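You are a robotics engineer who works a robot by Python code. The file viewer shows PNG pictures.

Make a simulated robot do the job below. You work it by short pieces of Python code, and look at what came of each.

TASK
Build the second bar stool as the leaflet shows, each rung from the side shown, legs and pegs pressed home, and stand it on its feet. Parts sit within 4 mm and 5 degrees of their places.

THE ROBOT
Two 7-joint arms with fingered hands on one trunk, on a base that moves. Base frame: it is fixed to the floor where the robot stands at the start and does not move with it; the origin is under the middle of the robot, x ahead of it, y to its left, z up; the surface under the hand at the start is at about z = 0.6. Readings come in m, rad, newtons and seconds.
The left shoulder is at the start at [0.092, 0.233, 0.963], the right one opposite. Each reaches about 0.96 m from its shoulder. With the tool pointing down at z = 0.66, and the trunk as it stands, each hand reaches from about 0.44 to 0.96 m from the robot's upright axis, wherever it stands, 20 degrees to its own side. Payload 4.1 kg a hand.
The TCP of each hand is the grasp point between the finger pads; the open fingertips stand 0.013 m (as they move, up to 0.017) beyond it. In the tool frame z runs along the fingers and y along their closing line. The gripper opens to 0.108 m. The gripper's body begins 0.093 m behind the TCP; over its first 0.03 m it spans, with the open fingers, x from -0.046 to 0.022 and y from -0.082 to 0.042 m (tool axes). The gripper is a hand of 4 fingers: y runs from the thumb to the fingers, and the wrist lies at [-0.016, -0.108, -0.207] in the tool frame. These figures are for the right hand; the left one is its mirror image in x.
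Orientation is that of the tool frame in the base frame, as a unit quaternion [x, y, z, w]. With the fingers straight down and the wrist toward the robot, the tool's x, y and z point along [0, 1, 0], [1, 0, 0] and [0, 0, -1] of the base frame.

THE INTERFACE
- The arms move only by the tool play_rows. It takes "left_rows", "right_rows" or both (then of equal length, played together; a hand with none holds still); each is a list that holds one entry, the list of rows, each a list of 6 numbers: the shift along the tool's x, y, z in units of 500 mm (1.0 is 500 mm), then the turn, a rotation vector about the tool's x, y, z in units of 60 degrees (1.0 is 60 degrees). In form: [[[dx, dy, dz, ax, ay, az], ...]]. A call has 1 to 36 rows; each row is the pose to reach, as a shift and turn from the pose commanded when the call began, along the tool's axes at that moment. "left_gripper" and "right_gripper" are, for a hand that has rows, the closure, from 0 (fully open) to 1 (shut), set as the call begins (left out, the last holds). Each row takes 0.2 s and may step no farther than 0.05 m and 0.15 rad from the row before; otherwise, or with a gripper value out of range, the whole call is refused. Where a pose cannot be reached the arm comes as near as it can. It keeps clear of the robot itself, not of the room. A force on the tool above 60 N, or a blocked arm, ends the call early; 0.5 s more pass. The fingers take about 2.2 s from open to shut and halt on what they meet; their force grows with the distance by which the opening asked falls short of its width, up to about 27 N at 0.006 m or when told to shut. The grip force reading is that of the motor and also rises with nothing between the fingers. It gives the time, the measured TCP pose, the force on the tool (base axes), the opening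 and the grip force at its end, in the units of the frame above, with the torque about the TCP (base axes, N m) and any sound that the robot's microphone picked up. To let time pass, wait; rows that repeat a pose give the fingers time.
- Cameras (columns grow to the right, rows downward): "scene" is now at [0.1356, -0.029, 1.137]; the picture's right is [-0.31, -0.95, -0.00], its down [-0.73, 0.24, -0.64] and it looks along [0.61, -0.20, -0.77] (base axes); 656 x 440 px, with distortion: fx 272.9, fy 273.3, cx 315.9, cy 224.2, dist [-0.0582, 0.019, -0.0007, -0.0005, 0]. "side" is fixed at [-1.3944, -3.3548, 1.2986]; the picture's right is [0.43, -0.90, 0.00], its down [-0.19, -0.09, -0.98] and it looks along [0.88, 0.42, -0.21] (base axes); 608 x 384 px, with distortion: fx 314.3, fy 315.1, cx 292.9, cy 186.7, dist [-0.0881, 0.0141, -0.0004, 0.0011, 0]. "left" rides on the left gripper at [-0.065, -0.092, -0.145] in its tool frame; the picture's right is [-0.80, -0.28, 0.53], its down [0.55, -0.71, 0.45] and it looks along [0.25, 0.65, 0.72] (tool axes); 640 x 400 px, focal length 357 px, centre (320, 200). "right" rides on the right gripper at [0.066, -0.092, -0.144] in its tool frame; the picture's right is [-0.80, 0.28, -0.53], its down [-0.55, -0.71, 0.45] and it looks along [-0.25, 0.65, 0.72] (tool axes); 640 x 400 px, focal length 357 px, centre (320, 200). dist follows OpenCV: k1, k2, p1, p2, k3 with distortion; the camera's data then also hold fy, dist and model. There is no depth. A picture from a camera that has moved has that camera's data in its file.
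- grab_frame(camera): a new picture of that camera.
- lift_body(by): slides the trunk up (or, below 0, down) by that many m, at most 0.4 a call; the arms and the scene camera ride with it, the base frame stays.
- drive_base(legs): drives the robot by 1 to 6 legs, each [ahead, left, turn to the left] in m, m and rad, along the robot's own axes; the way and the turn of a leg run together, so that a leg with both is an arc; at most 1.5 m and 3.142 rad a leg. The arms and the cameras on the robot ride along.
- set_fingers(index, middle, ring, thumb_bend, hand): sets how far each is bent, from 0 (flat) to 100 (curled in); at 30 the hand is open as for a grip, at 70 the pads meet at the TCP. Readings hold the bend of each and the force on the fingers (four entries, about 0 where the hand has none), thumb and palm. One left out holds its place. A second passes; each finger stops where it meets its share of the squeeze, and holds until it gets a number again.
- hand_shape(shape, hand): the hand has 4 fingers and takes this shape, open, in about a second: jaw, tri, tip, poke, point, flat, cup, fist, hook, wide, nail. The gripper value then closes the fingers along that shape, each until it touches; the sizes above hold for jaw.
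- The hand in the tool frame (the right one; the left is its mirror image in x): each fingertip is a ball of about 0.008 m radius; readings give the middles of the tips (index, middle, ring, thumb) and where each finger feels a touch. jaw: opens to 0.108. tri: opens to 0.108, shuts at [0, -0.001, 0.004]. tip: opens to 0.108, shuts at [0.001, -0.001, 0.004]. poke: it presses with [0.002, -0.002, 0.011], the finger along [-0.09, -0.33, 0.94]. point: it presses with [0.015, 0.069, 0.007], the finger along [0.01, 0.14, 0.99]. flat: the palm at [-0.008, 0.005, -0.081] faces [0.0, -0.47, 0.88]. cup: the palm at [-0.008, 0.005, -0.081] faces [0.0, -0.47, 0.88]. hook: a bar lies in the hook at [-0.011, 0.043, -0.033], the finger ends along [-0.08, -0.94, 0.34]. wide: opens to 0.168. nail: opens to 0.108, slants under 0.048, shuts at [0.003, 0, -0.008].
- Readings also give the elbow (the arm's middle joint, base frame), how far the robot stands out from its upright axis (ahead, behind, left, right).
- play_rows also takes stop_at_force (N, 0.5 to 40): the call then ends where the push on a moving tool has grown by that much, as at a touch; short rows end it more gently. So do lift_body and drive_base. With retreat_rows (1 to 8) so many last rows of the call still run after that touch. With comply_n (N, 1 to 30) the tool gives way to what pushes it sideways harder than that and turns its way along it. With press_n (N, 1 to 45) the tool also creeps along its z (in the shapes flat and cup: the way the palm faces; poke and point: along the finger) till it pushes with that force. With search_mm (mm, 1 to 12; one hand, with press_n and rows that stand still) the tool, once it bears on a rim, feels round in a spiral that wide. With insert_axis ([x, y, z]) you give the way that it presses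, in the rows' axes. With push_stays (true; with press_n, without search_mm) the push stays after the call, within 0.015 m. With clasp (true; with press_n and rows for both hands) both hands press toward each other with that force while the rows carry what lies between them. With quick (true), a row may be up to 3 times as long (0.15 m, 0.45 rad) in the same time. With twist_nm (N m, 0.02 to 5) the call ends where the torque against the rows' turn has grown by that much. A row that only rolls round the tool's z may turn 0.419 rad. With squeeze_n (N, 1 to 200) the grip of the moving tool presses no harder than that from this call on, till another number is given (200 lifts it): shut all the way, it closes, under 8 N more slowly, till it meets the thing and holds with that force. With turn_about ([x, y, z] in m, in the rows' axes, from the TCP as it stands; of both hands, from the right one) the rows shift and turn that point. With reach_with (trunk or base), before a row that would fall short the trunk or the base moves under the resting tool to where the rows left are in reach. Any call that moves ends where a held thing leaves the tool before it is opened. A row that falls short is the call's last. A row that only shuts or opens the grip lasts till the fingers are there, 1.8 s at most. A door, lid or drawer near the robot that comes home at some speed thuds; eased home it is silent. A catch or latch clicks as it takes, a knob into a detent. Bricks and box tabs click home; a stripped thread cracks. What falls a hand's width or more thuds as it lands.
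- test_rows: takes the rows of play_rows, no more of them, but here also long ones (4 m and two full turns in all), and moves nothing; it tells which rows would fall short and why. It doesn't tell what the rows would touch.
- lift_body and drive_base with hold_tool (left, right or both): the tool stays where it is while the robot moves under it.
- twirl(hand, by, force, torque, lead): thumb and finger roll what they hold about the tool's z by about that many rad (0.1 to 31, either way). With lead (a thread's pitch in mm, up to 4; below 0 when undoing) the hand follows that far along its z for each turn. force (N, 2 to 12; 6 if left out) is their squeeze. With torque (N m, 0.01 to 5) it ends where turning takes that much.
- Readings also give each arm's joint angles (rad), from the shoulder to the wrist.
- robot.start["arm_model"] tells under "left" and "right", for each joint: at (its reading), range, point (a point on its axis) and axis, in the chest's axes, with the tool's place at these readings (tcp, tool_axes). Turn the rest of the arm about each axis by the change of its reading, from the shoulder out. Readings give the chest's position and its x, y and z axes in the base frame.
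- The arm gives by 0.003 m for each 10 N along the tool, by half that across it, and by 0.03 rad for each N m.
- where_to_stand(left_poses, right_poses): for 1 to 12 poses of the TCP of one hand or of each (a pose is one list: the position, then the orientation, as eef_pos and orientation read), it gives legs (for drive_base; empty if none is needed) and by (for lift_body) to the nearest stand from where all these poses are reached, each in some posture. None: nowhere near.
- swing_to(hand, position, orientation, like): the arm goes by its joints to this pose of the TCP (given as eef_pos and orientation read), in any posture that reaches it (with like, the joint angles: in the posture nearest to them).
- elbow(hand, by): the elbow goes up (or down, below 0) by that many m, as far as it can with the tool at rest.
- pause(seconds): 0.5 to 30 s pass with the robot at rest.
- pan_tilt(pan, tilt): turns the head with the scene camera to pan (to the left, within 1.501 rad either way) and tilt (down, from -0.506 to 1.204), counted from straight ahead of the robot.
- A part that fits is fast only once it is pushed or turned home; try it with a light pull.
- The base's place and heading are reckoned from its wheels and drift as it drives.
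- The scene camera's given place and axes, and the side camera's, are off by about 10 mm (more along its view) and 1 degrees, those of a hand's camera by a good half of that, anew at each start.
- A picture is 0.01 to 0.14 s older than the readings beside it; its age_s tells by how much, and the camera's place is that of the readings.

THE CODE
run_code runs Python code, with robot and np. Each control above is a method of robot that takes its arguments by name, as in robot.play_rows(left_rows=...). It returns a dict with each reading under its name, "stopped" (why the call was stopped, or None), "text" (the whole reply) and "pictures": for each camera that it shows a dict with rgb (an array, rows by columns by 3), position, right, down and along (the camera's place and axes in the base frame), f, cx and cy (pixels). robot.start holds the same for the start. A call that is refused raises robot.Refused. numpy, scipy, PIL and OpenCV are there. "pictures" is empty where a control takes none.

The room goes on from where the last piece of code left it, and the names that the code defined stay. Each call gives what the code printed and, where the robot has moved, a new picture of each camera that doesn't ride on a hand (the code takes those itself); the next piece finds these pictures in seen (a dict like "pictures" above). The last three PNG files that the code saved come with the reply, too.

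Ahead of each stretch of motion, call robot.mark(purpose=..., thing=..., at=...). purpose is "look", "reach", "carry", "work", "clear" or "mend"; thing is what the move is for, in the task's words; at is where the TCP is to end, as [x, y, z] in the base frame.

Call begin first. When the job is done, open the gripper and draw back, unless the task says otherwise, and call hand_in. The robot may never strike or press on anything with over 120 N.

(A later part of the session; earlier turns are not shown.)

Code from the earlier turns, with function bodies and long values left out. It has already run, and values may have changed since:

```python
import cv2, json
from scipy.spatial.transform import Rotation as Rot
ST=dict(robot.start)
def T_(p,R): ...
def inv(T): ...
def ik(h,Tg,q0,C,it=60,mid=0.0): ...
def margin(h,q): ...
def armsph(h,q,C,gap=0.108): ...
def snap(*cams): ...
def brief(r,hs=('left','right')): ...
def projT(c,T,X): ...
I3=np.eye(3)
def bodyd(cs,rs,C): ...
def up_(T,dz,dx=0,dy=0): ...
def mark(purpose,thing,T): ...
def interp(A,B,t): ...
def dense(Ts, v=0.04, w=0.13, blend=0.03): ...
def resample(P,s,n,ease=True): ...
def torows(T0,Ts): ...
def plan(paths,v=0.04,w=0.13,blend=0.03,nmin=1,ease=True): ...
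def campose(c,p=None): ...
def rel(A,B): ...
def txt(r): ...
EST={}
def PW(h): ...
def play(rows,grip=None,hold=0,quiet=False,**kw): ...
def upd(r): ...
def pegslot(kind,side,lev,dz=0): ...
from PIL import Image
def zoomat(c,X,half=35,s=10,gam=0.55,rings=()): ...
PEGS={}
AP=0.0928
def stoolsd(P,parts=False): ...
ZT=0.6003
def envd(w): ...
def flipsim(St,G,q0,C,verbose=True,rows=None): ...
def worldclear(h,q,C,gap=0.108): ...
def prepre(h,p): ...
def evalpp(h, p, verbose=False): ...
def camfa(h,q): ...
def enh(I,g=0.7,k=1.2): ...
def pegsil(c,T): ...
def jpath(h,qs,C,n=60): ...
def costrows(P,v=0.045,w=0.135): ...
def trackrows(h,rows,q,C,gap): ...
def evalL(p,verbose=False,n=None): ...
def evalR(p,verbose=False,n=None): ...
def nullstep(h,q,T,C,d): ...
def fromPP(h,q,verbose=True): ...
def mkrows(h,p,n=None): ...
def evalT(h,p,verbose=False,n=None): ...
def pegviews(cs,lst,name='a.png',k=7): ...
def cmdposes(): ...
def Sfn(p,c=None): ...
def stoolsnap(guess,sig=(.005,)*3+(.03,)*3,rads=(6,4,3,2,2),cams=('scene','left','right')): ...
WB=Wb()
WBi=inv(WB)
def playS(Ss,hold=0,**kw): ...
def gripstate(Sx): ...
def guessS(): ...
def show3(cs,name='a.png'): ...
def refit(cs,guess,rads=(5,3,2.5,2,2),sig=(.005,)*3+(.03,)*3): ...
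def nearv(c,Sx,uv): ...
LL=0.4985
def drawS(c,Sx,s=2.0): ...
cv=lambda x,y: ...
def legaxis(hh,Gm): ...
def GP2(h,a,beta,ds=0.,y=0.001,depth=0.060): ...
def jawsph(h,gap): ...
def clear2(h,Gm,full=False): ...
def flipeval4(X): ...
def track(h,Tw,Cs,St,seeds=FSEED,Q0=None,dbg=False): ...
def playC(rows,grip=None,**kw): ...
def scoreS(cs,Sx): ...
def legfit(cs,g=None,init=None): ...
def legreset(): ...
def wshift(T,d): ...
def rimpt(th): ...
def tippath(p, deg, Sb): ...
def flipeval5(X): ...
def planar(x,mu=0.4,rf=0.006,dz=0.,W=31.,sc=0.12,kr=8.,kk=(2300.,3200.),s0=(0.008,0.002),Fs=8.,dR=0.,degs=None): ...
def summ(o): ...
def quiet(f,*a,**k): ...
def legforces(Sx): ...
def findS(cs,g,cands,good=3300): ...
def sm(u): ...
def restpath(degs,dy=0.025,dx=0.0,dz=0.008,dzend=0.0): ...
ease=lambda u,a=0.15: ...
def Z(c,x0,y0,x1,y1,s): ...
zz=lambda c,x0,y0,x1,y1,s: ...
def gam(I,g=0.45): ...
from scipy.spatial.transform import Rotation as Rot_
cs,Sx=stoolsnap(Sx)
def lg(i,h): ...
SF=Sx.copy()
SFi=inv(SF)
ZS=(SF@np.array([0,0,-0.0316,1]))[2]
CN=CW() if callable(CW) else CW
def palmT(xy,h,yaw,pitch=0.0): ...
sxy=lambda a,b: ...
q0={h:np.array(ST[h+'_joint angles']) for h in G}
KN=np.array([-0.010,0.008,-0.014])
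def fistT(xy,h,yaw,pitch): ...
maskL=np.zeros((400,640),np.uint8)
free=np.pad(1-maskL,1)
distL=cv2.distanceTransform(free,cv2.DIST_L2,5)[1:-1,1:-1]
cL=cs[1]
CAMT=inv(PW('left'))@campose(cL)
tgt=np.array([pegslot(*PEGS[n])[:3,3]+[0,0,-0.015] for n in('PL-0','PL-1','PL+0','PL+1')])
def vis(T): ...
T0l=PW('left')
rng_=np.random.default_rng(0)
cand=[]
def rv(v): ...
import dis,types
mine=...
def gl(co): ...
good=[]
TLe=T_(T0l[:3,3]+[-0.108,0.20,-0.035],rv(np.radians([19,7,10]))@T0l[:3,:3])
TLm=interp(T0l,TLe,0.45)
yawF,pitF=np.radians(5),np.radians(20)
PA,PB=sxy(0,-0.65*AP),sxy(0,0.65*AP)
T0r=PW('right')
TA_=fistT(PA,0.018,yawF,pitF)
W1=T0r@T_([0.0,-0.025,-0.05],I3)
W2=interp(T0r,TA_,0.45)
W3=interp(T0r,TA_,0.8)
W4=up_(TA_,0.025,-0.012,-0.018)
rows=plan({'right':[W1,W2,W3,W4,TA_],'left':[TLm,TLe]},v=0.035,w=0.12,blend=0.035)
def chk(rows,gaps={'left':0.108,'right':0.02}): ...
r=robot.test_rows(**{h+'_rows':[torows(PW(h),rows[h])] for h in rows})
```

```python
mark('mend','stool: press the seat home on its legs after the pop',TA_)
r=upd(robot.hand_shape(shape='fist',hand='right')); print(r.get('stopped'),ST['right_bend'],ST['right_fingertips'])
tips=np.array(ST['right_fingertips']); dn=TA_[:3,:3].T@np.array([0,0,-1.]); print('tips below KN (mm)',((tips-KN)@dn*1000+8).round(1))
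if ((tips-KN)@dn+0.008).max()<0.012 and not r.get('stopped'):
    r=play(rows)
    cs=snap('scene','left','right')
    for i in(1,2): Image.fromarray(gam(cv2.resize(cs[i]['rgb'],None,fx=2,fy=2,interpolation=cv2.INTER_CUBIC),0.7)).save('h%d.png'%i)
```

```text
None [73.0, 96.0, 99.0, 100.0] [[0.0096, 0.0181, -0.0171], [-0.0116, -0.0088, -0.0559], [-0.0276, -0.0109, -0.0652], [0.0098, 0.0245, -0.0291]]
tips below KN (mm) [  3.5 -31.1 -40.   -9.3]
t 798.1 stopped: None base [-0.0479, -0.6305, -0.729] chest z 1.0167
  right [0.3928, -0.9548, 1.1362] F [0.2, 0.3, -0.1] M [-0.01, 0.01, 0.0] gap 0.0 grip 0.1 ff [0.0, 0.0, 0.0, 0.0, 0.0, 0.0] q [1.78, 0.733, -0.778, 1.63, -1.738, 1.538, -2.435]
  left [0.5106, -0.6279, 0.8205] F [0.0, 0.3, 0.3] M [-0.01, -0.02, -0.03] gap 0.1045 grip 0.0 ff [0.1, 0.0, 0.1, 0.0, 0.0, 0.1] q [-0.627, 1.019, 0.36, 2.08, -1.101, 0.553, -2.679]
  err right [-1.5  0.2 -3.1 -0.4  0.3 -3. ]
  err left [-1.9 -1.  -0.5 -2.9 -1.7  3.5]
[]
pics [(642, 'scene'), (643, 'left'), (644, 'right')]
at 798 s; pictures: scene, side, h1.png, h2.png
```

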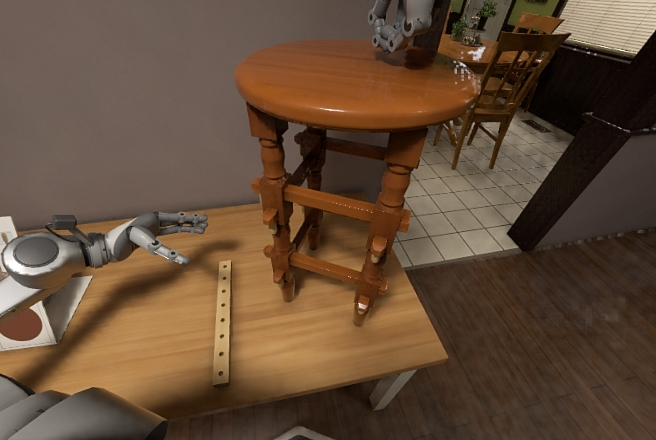

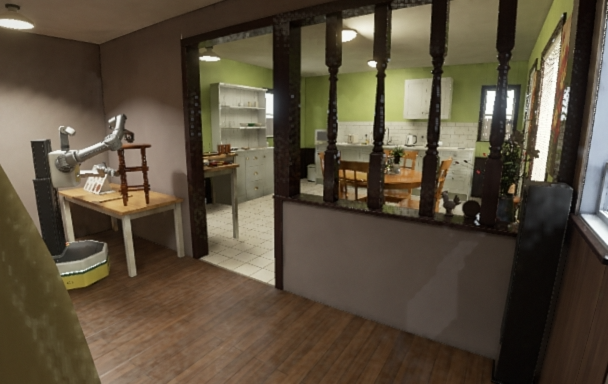

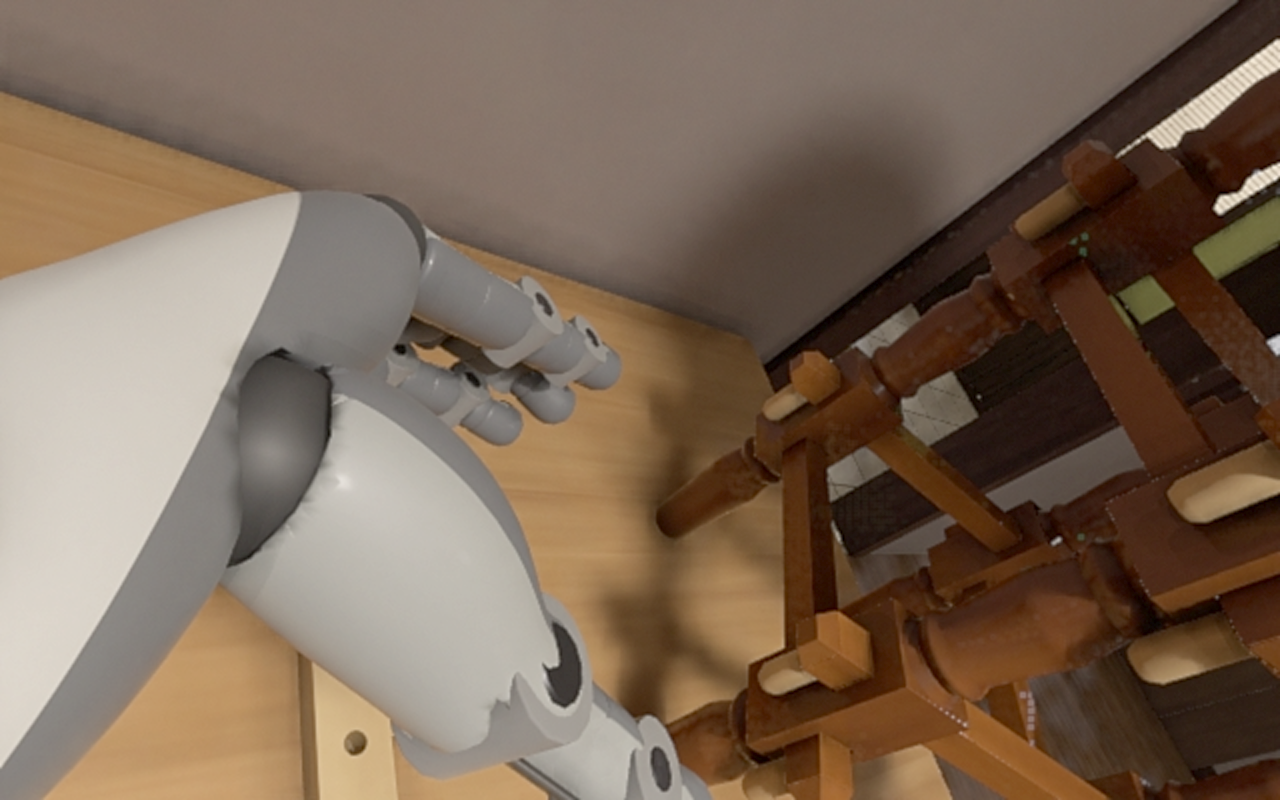

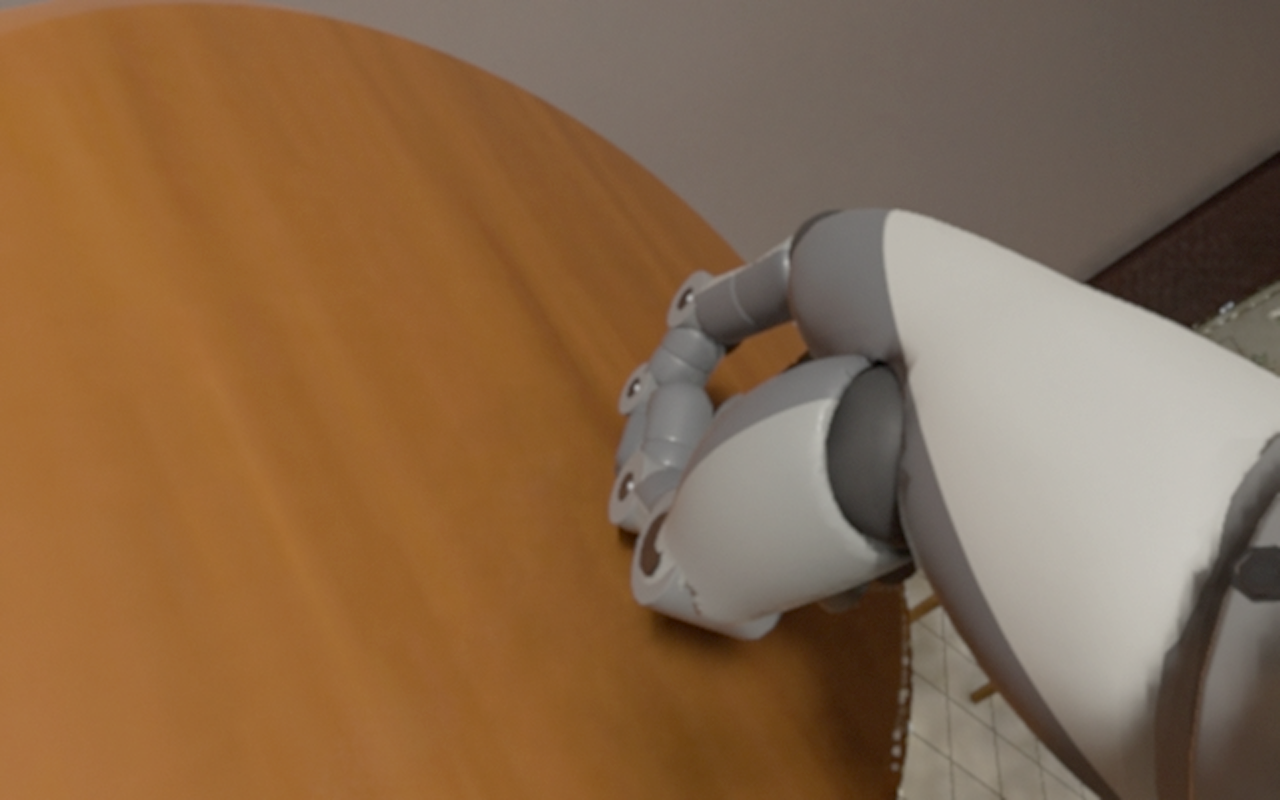

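```python
def seatpress():
    T0_p=PW('right')
    r=play({'right':[up_(T0_p,-0.004*(i+1)) for i in range(8)]},stop_at_force=4)
    if not r['stopped']: print('no touch'); return r
    Tt=PW('right'); print('touch at knuckle height %.4f'%((Tt@np.r_[KN,1])[2]-ZS))
    dn=Tt[:3,:3].T@np.array([0,0,-1.])
    r=upd(robot.play_rows(right_rows=[[[0,0,0,0,0,0]]*8],press_n=42,insert_axis=[float(x) for x in dn])); r.pop('pictures',None); EST.pop('right',None)
    brief(r,('right',)); txt(r); print('moved',((PW('right')[:3,3]-Tt[:3,3])*1000).round(1),ST['right_bend'],ST.get('right_touch'))
    print([l for l in r['text'].split('\n') if 'press' in l or 'push' in l])
    return r
mark('mend','stool: press the seat home over the two right legs',up_(TA_,-0.02))
r=seatpress()
```

```text
t 799.7 stopped: stopped in row 6 (right hand): the force on the tool changed by as much as was asked; the commanded pose now lies on the row's line, as far along as the tool got base [-0.0479, -0.6305, -0.729] chest z 1.0166
  right [0.3923, -0.9564, 1.1206] F [-0.3, -0.9, 0.7] M [0.05, -0.03, 0.0] gap 0.0 grip 0.0 ff [0.0, 0.0, 0.0, 0.0, 0.0, 0.0] q [1.756, 0.738, -0.787, 1.66, -1.752, 1.52, -2.419]
  err right [ -0.1  -0.1 -16.2  -0.7   2.2  -1. ]
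["stopped in row 6 (right hand): the force on the tool changed by as much as was asked; the commanded pose now lies on the row's line, as far along as the tool got"]
touch at knuckle height 0.0055
t 801.7 stopped: None base [-0.048, -0.6305, -0.729] chest z 1.0175
  right [0.3903, -0.9563, 1.1115] F [-2.5, -3.9, 37.8] M [0.42, -0.82, -0.07] gap 0.0 grip 0.0 ff [3.6, 0.1, 0.1, 0.0, 0.0, 0.0] q [1.721, 0.756, -0.784, 1.712, -1.782, 1.482, -2.381]
['left_mean force: [0.0, -0.07, 0.03]', 'right_mean force: [0.65, -3.1, 28.02]']
moved [-2.  -0.3 -9.1] [75.0, 100.0, 100.0, 100.0] [[0.0117, 0.035, -0.0136], None, None, None]
[]
at 802 s; pictures: scene, side
```

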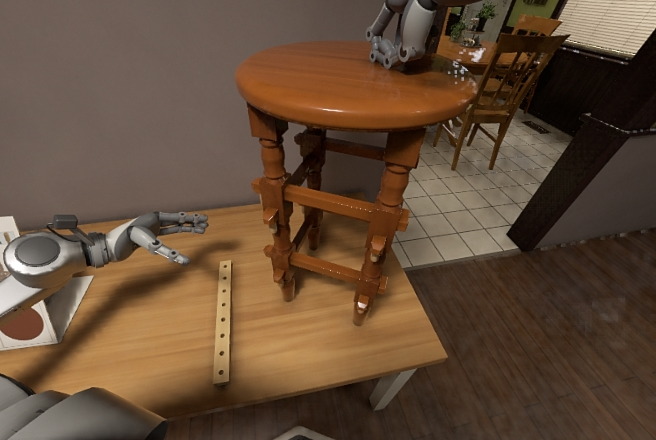

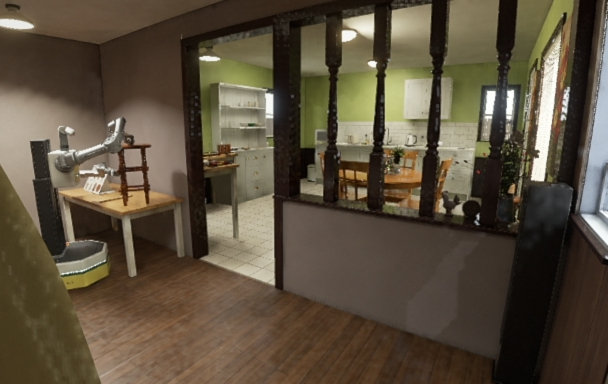

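```python
CM=quiet(cmdposes); Tc0=WB@CM['right']; print('commanded - measured',((Tc0[:3,3]-PW('right')[:3,3])*1000).round(1))
Ttouch_z=PW('right')[2,3]+0.0091
TB_=fistT(PB-np.array([0.012,0.024]),0,yawF,pitF); TB_[2,3]=Ttouch_z+0.006
Ta1=Tc0.copy(); Ta1[2,3]=Ttouch_z+0.03; Tb1=up_(TB_,0.024)
P_d,s_d=dense([up_(Tc0,-0.003),Ta1,Tb1,TB_],0.03,0.1,0.02)
path=resample(P_d,s_d,int(np.ceil(s_d[-1]+2)),True)
rowsR=[up_(Tc0,-0.0015),up_(Tc0,-0.003),up_(Tc0,-0.003),up_(Tc0,-0.003)]+list(path)
print([(round(float(np.linalg.norm(T[:2,3]-Tc0[:2,3]))*1000,1),round((T[2,3]-Ttouch_z)*1000,1)) for T in rowsR])
```

```text
commanded - measured [  1.6  -0.4 -19. ]
[(0.0, np.float64(-29.6)), (0.0, np.float64(-31.1)), (0.0, np.float64(-31.1)), (0.0, np.float64(-31.1)), (0.0, np.float64(-18.3)), (0.0, np.float64(7.5)), (11.2, np.float64(28.5)), (36.8, np.float64(30.0)), (62.6, np.float64(30.0)), (88.2, np.float64(28.3)), (95.6, np.float64(14.6)), (95.6, np.float64(6.0))]
at 802 s; pictures: scene, side
```

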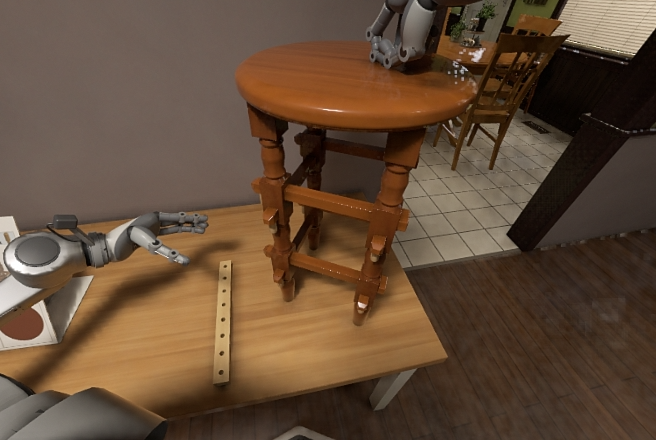

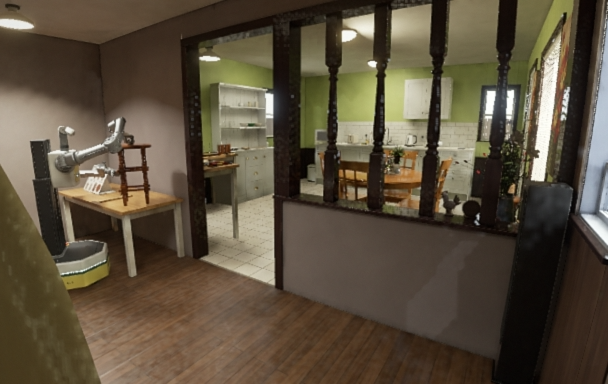

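```python
rowsR=[up_(Tc0,-0.002),up_(Tc0,-0.004),up_(Tc0,-0.004),up_(Tc0,-0.004)]+list(path)
mark('mend','stool: press the seat home over the two left legs',up_(TB_,-0.015))
r=playC({'right':[WBi@T for T in rowsR]})
if not r['stopped']:
    dn=PW('right')[:3,:3].T@np.array([0,0,-1.]); Tt=PW('right')
    r=upd(robot.play_rows(right_rows=[[[0,0,0,0,0,0]]*12],press_n=45,insert_axis=[float(x) for x in dn])); r.pop('pictures',None); EST.pop('right',None)
    brief(r,('right',)); txt(r); print('moved',((PW('right')[:3,3]-Tt[:3,3])*1000).round(1),ST['right_bend'],ST.get('right_touch'))
    F_=WB[:3,:3]@np.array(ST['right_ft_force']); M_=WB[:3,:3]@np.array(ST['right_moment']); cp=PW('right')[:3,3]+np.cross(F_,M_)/(F_@F_); print('contact in stool frame / AP',((SFi@np.r_[cp,1])[:2]/AP).round(2))
```

```text
t 804.6 stopped: None base [-0.0479, -0.6305, -0.729] chest z 1.0164
  left [0.5112, -0.6281, 0.8213] F [0.4, -0.3, 0.5] M [-0.05, 0.04, 0.01] gap 0.1045 grip 0.0 ff [0.1, 0.1, 0.0, 0.0, 0.1, 0.1] q [-0.627, 1.021, 0.36, 2.08, -1.101, 0.552, -2.677]
  right [0.4575, -0.8864, 1.1256] F [-0.9, -0.1, -0.7] M [-0.01, -0.04, -0.02] gap 0.0 grip 0.1 ff [0.0, 0.0, 0.0, 0.1, 0.0, 0.0] q [1.878, 0.534, -0.867, 1.471, -1.806, 1.496, -2.372]
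[]
t 807.5 stopped: None base [-0.0479, -0.6305, -0.729] chest z 1.0173
  right [0.455, -0.8864, 1.1089] F [-4.3, -6.6, 41.9] M [0.41, -1.31, -0.06] gap 0.0 grip 0.2 ff [28.6, 0.1, 0.0, 0.0, 0.0, 0.0] q [1.831, 0.553, -0.876, 1.553, -1.859, 1.44, -2.307]
['left_mean force: [0.08, 0.0, -0.02]', 'right_mean force: [-0.73, -3.37, 29.28]']
moved [ -2.4  -0.5 -16.7] [75.0, 100.0, 100.0, 100.0] [[0.0116, 0.0361, -0.0158], None, None, None]
contact in stool frame / AP [-0.04  0.7 ]
at 807 s; pictures: scene, side
```

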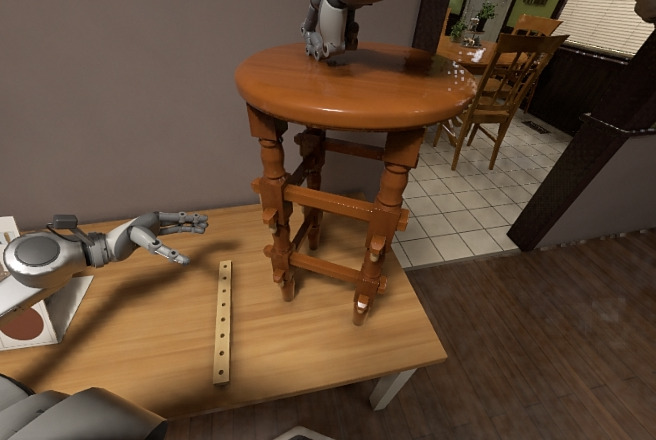

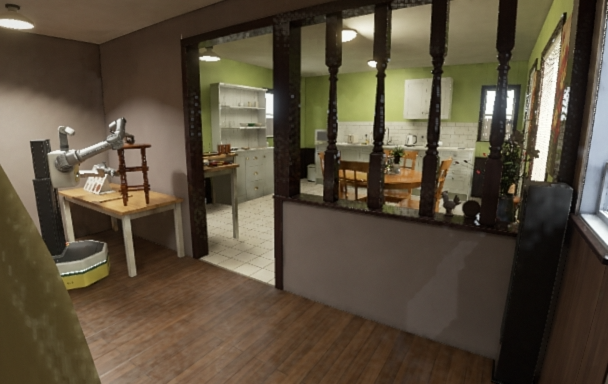

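```python
CM=quiet(cmdposes); Tc0=WB@CM['right']; print('commanded - measured',((Tc0[:3,3]-PW('right')[:3,3])*1000).round(1))
cp_tool=inv(PW('right'))@np.r_[cp,1]; print('contact in tool',cp_tool.round(4))
TC_=fistT(sxy(-0.8*AP,-0.8*AP),0,np.radians(-3),pitF); TC_[:2,3]+=sxy(-0.8*AP,-0.8*AP)-(TC_@cp_tool)[:2]; TC_[2,3]=Ttouch_z+0.006
Ta1=Tc0.copy(); Ta1[2,3]=Ttouch_z+0.03
P_d,s_d=dense([Tc0,Ta1,up_(TC_,0.024),TC_],0.03,0.1,0.02)
path=list(resample(P_d,s_d,int(np.ceil(s_d[-1]+2)),True))
print([(round(float(np.linalg.norm(T[:2,3]-Tc0[:2,3]))*1000),round(float(T[2,3]-Ttouch_z)*1000)) for T in path])
chk({'right':path})
r=robot.test_rows(right_rows=[torows(CM['right'],[WBi@T for T in path])]); print(r['text'][:100])
```

```text
commanded - measured [  1.6  -0.6 -22.3]
contact in tool [0.0133 0.0292 0.0013 1.    ]
[(0, -21), (0, 6), (11, 28), (37, 30), (64, 30), (90, 30), (117, 30), (144, 29), (152, 15), (152, 6)]
right margin 0.48 err 0.0002 dq 0.05 env 0.304 body 0.140 [ 1.75  0.8  -0.84  1.54 -1.78  1.5  -2.47]
   stool [-0.014 -0.018  0.004  0.006  0.006  0.006  0.006  0.004 -0.009 -0.018]
every row is in reach
right fingertips at the last pose, as now bent (base frame): [[0.426, -1.027,
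at 807 s; pictures: scene, side
```

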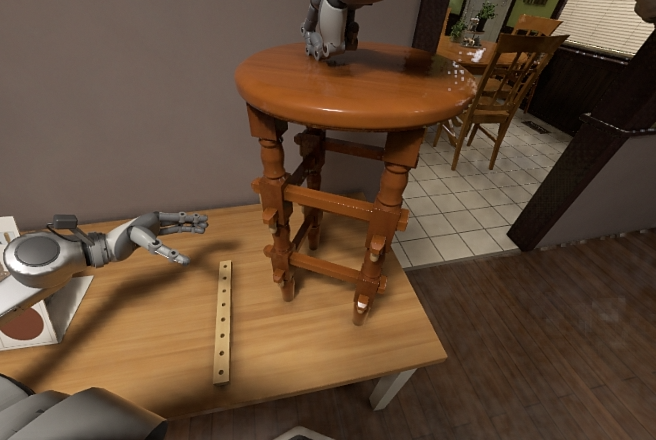

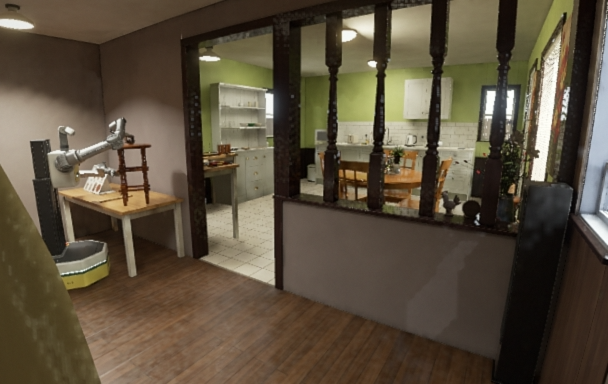

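```python
mark('mend','stool: press the seat home over the far right leg',up_(TC_,-0.015))
r=playC({'right':[WBi@T for T in path]})
if not r['stopped']:
    dw=np.array([-0.36*0.04,-0.93*0.04,-1.]); dw/=np.linalg.norm(dw)
    dn=PW('right')[:3,:3].T@dw; Tt=PW('right')
    r=upd(robot.play_rows(right_rows=[[[0,0,0,0,0,0]]*11],press_n=38,insert_axis=[float(x) for x in dn])); r.pop('pictures',None); EST.pop('right',None)
    brief(r,('right',)); txt(r); print('moved',((PW('right')[:3,3]-Tt[:3,3])*1000).round(1),ST['right_bend'],ST.get('right_touch'))
    F_=WB[:3,:3]@np.array(ST['right_ft_force']); M_=WB[:3,:3]@np.array(ST['right_moment']); cp=PW('right')[:3,3]+np.cross(F_,M_)/(F_@F_)
    ct=cp+F_*(ZT-cp[2])/F_[2]; e_=(SFi@np.r_[ct,1])[:2]/AP
    print('contact / AP',((SFi@np.r_[cp,1])[:2]/AP).round(2),'line of force at the table / AP',e_.round(2),'joint loads',{(a,b):round(F_[2]/4*(1+a*e_[0]+b*e_[1])+3.9,1) for a in(1,-1) for b in(1,-1)})
```

```text
t 810.0 stopped: None base [-0.0479, -0.6305, -0.729] chest z 1.0167
  left [0.5113, -0.6281, 0.8217] F [0.7, 0.6, -0.3] M [-0.01, -0.01, -0.01] gap 0.1045 grip 0.0 ff [0.0, 0.0, 0.0, 0.0, 0.0, 0.0] q [-0.627, 1.019, 0.36, 2.079, -1.1, 0.555, -2.679]
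  right [0.4064, -1.0309, 1.1272] F [0.1, -0.3, 0.0] M [0.0, 0.04, 0.0] gap 0.0 grip 0.0 ff [0.0, 0.1, 0.0, 0.0, 0.0, 0.1] q [1.754, 0.806, -0.834, 1.548, -1.778, 1.506, -2.461]
[]
t 812.4 stopped: None base [-0.0479, -0.6304, -0.729] chest z 1.0166
  right [0.4046, -1.031, 1.1113] F [0.8, -2.9, 36.6] M [0.29, -0.75, -0.09] gap 0.0 grip 0.1 ff [2.4, 0.1, 0.0, 0.0, 0.0, 0.0] q [1.71, 0.826, -0.834, 1.607, -1.808, 1.459, -2.421]
['left_mean force: [0.11, -0.04, 0.04]', 'right_mean force: [1.95, -2.51, 23.76]']
moved [ -1.7  -0.5 -15.9] [75.0, 100.0, 100.0, 100.0] [[0.0113, 0.0348, -0.0149], None, None, None]
contact / AP [-0.66 -0.89] line of force at the table / AP [-0.27 -0.65] joint loads {(1, 1): np.float64(4.6), (1, -1): np.float64(16.5), (-1, 1): np.float64(9.6), (-1, -1): np.float64(21.5)}
at 812 s; pictures: scene, side
```

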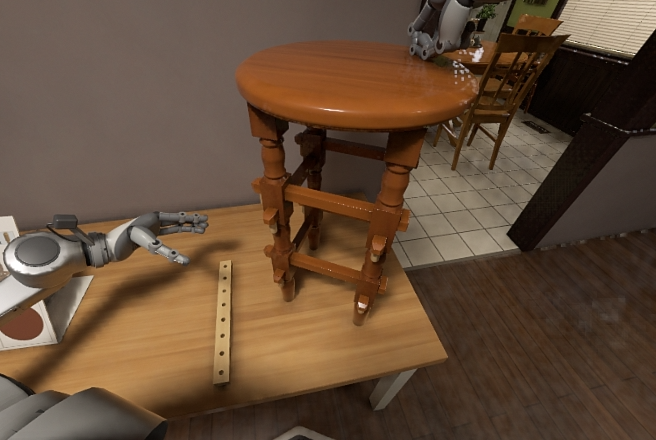

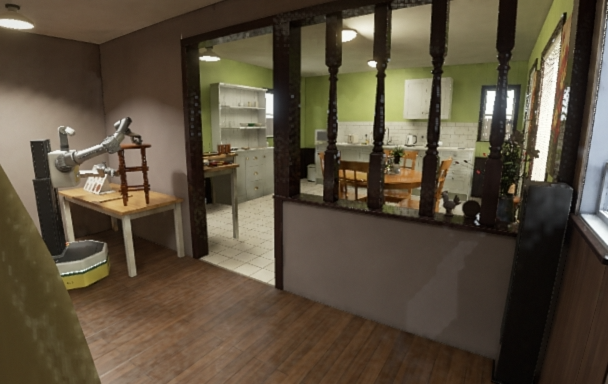

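```python
CM=quiet(cmdposes); Tc0=WB@CM['right']
Ta1=Tc0.copy(); Ta1[2,3]=Ttouch_z+0.05
Te=fistT(np.array([0.10,-1.54]),0.03,np.radians(-22),np.radians(8))
Tm=interp(Ta1,Te,0.5); Tm[2,3]=Ttouch_z+0.06
P_d,s_d=dense([Tc0,Ta1,Tm,Te],0.032,0.1,0.025)
path=list(resample(P_d,s_d,int(np.ceil(s_d[-1]+2)),True))
print([(round(float(np.linalg.norm(T[:2,3]-Tc0[:2,3]))*1000),round(float(T[2,3]-Ttouch_z)*1000)) for T in path])
chk({'right':path},{'right':0.108})
r=robot.test_rows(right_rows=[torows(CM['right'],[WBi@T for T in path])]); print(r['text'][:100])
if r['text'].startswith('every row is in reach'):
    mark('clear','stool: draw the hand back',Te)
    r=playC({'right':[WBi@T for T in path]})
    if not r['stopped']:
        r=upd(robot.hand_shape(shape='jaw',hand='right')); print(r.get('stopped'),r.get('heard'),ST['right_bend'],ST['right_finger_gap'])
cs,Sx=stoolsnap(SF,cams=('scene','left')); Sx=refit(cs,Sx,rads=(2.5,2,2))
print('tilt %.2f'%np.degrees(np.arccos(Sx[2,2])),[ (Sx@np.array([a*AP,b*AP,LL,1]))[:3].round(4) for a in(1,-1) for b in(1,-1)],rel(SF,Sx))
```

```text
[(0, -14), (0, 14), (4, 41), (28, 53), (56, 55), (84, 58), (111, 57), (138, 50), (165, 41), (191, 32), (209, 27), (218, 24)]
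right margin 0.46 err 0.0004 dq 0.07 env 0.301 body 0.171 [ 1.56  1.34 -0.71  1.87 -1.82  1.44 -2.35]
   stool [-0.024 -0.017  0.01   0.02   0.028  0.047  0.067  0.082  0.101  0.123  0.139  0.148]
every row is in reach
right fingertips at the last pose, as now bent (base frame): [[0.262, -1.183, 
t 815.3 stopped: None base [-0.0479, -0.6304, -0.729] chest z 1.0173
  left [0.5116, -0.6271, 0.8216] F [-0.1, 0.6, -0.2] M [0.01, -0.01, 0.0] gap 0.1045 grip 0.1 ff [0.1, 0.1, 0.0, 0.1, 0.0, 0.0] q [-0.625, 1.019, 0.358, 2.077, -1.1, 0.555, -2.681]
  right [0.2465, -1.1857, 1.1448] F [0.4, 0.4, -0.7] M [0.0, 0.03, 0.0] gap 0.0 grip 0.1 ff [0.0, 0.0, 0.0, 0.1, 0.0, 0.1] q [1.578, 1.339, -0.719, 1.873, -1.815, 1.443, -2.353]
[]
None None [31.0, 36.0, 35.0, 29.0] 0.0995
pics [(645, 'scene'), (646, 'left')]
median resid 0.30 px 1860
median resid 0.30 px 1865
tilt 179.92 [array([ 0.1981, -1.1032,  0.5996]), array([ 0.1017, -1.2617,  0.5994]), array([ 0.3567, -1.1996,  0.5994]), array([ 0.2602, -1.3582,  0.5992])] [ 0.08  0.22  0.57 -0.08  0.05 -0.06]
at 816 s; pictures: scene, side
```

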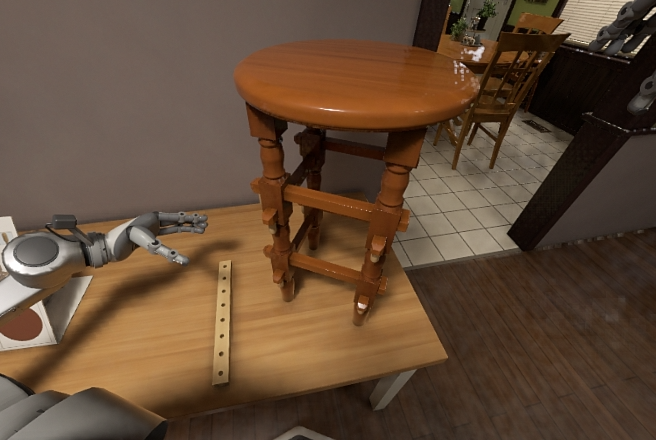

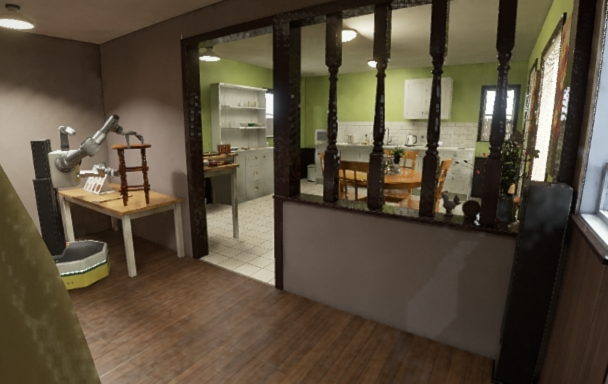

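```python
out=legfit(cs,Sx); legreset(); Sx=refit(cs,Sx,rads=(2.5,2,2))
def pv(lst,name):
    ims=[]
    for ci,n in lst:
        c=cs[ci]; Sp=pegslot(*PEGS[n]); X=(Sp@np.array([0,0,0.018,1]))[:3]; d=np.linalg.norm(campose(c)[:3,3]-X); R=int(0.032*c['f']/d); kk=max(2,int(round(200/R)))
        I=np.vstack([enh(zoomat(c,X,R,kk,0.5),0.65,1.1),enh(zoomat(c,X,R,kk,0.5,pegsil(c,Sp)),0.65,1.1)]); ims.append(np.array(Image.fromarray(I).resize((350,700),Image.BICUBIC)))
    Image.fromarray(np.hstack(ims)).save(name)
pv([(1,'PL-0'),(1,'PL-1'),(1,'PL+0'),(1,'PL+1')],'a.png')
pv([(1,'PH+0'),(0,'PH+1'),(0,'PH-0'),(0,'PH-1')],'b.png')
```

```text
median resid 0.23 px 955
   L+1+1 dz 0.0 ± 1.7 tilt [-0.  0.]
   L+1-1 dz -0.3 ± 1.7 tilt [ 0. -0.]
   L-1+1 dz -0.0 ± 1.7 tilt [ 0.1 -0.1]
   L-1-1 dz -0.1 ± 1.8 tilt [-0.  0.]
median resid 0.30 px 1866
at 816 s; pictures: a.png, b.png
```

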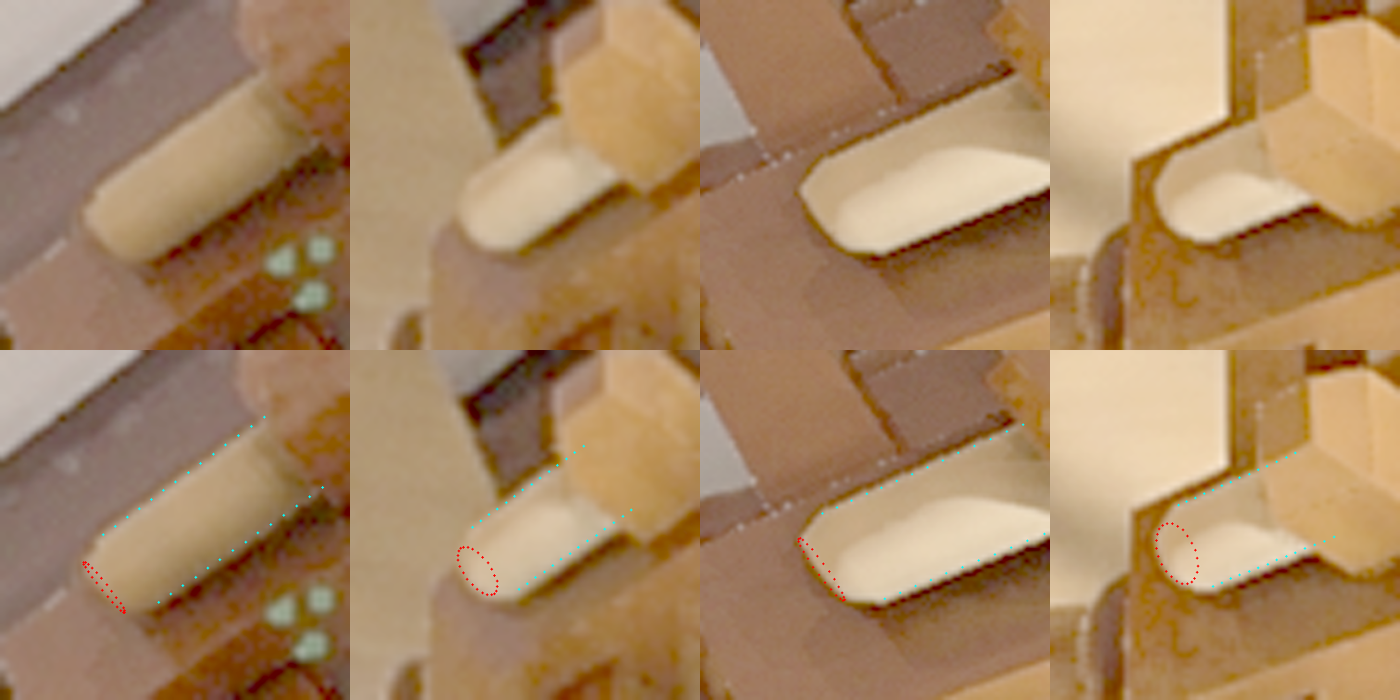

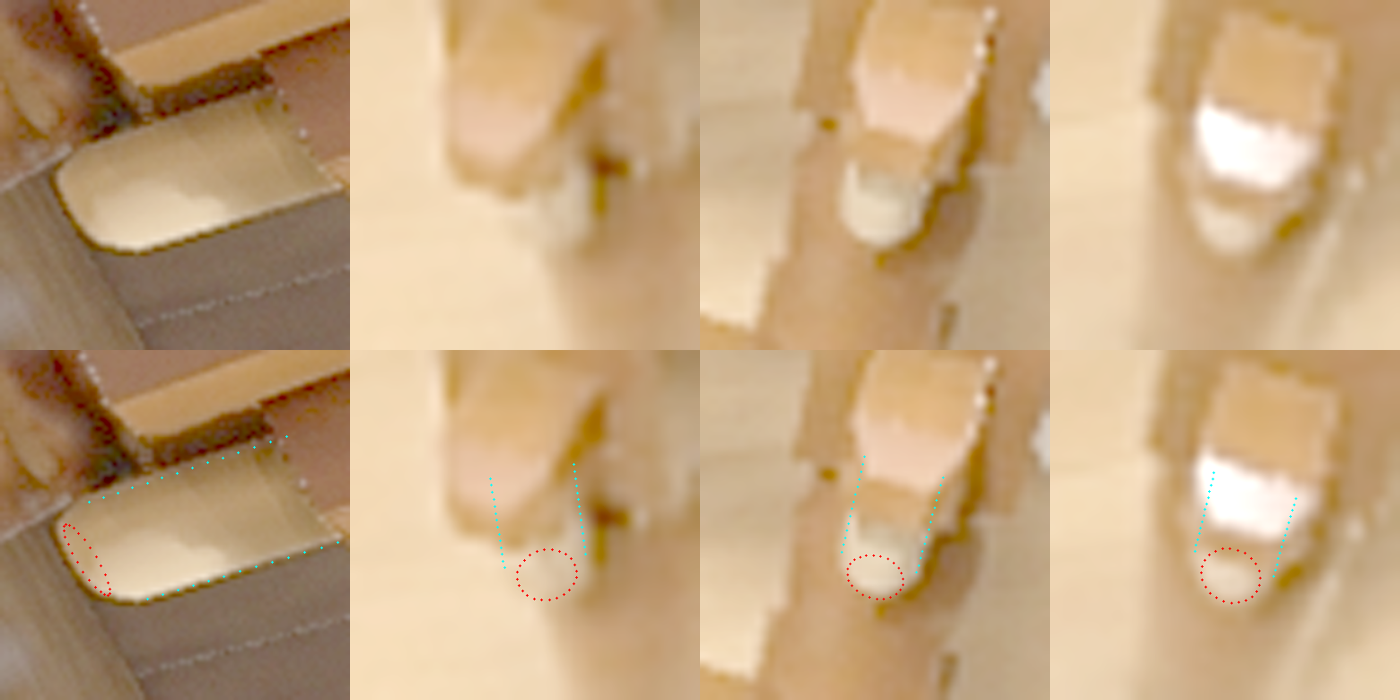

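Request:
hand_in()

```text
Handed in.
```

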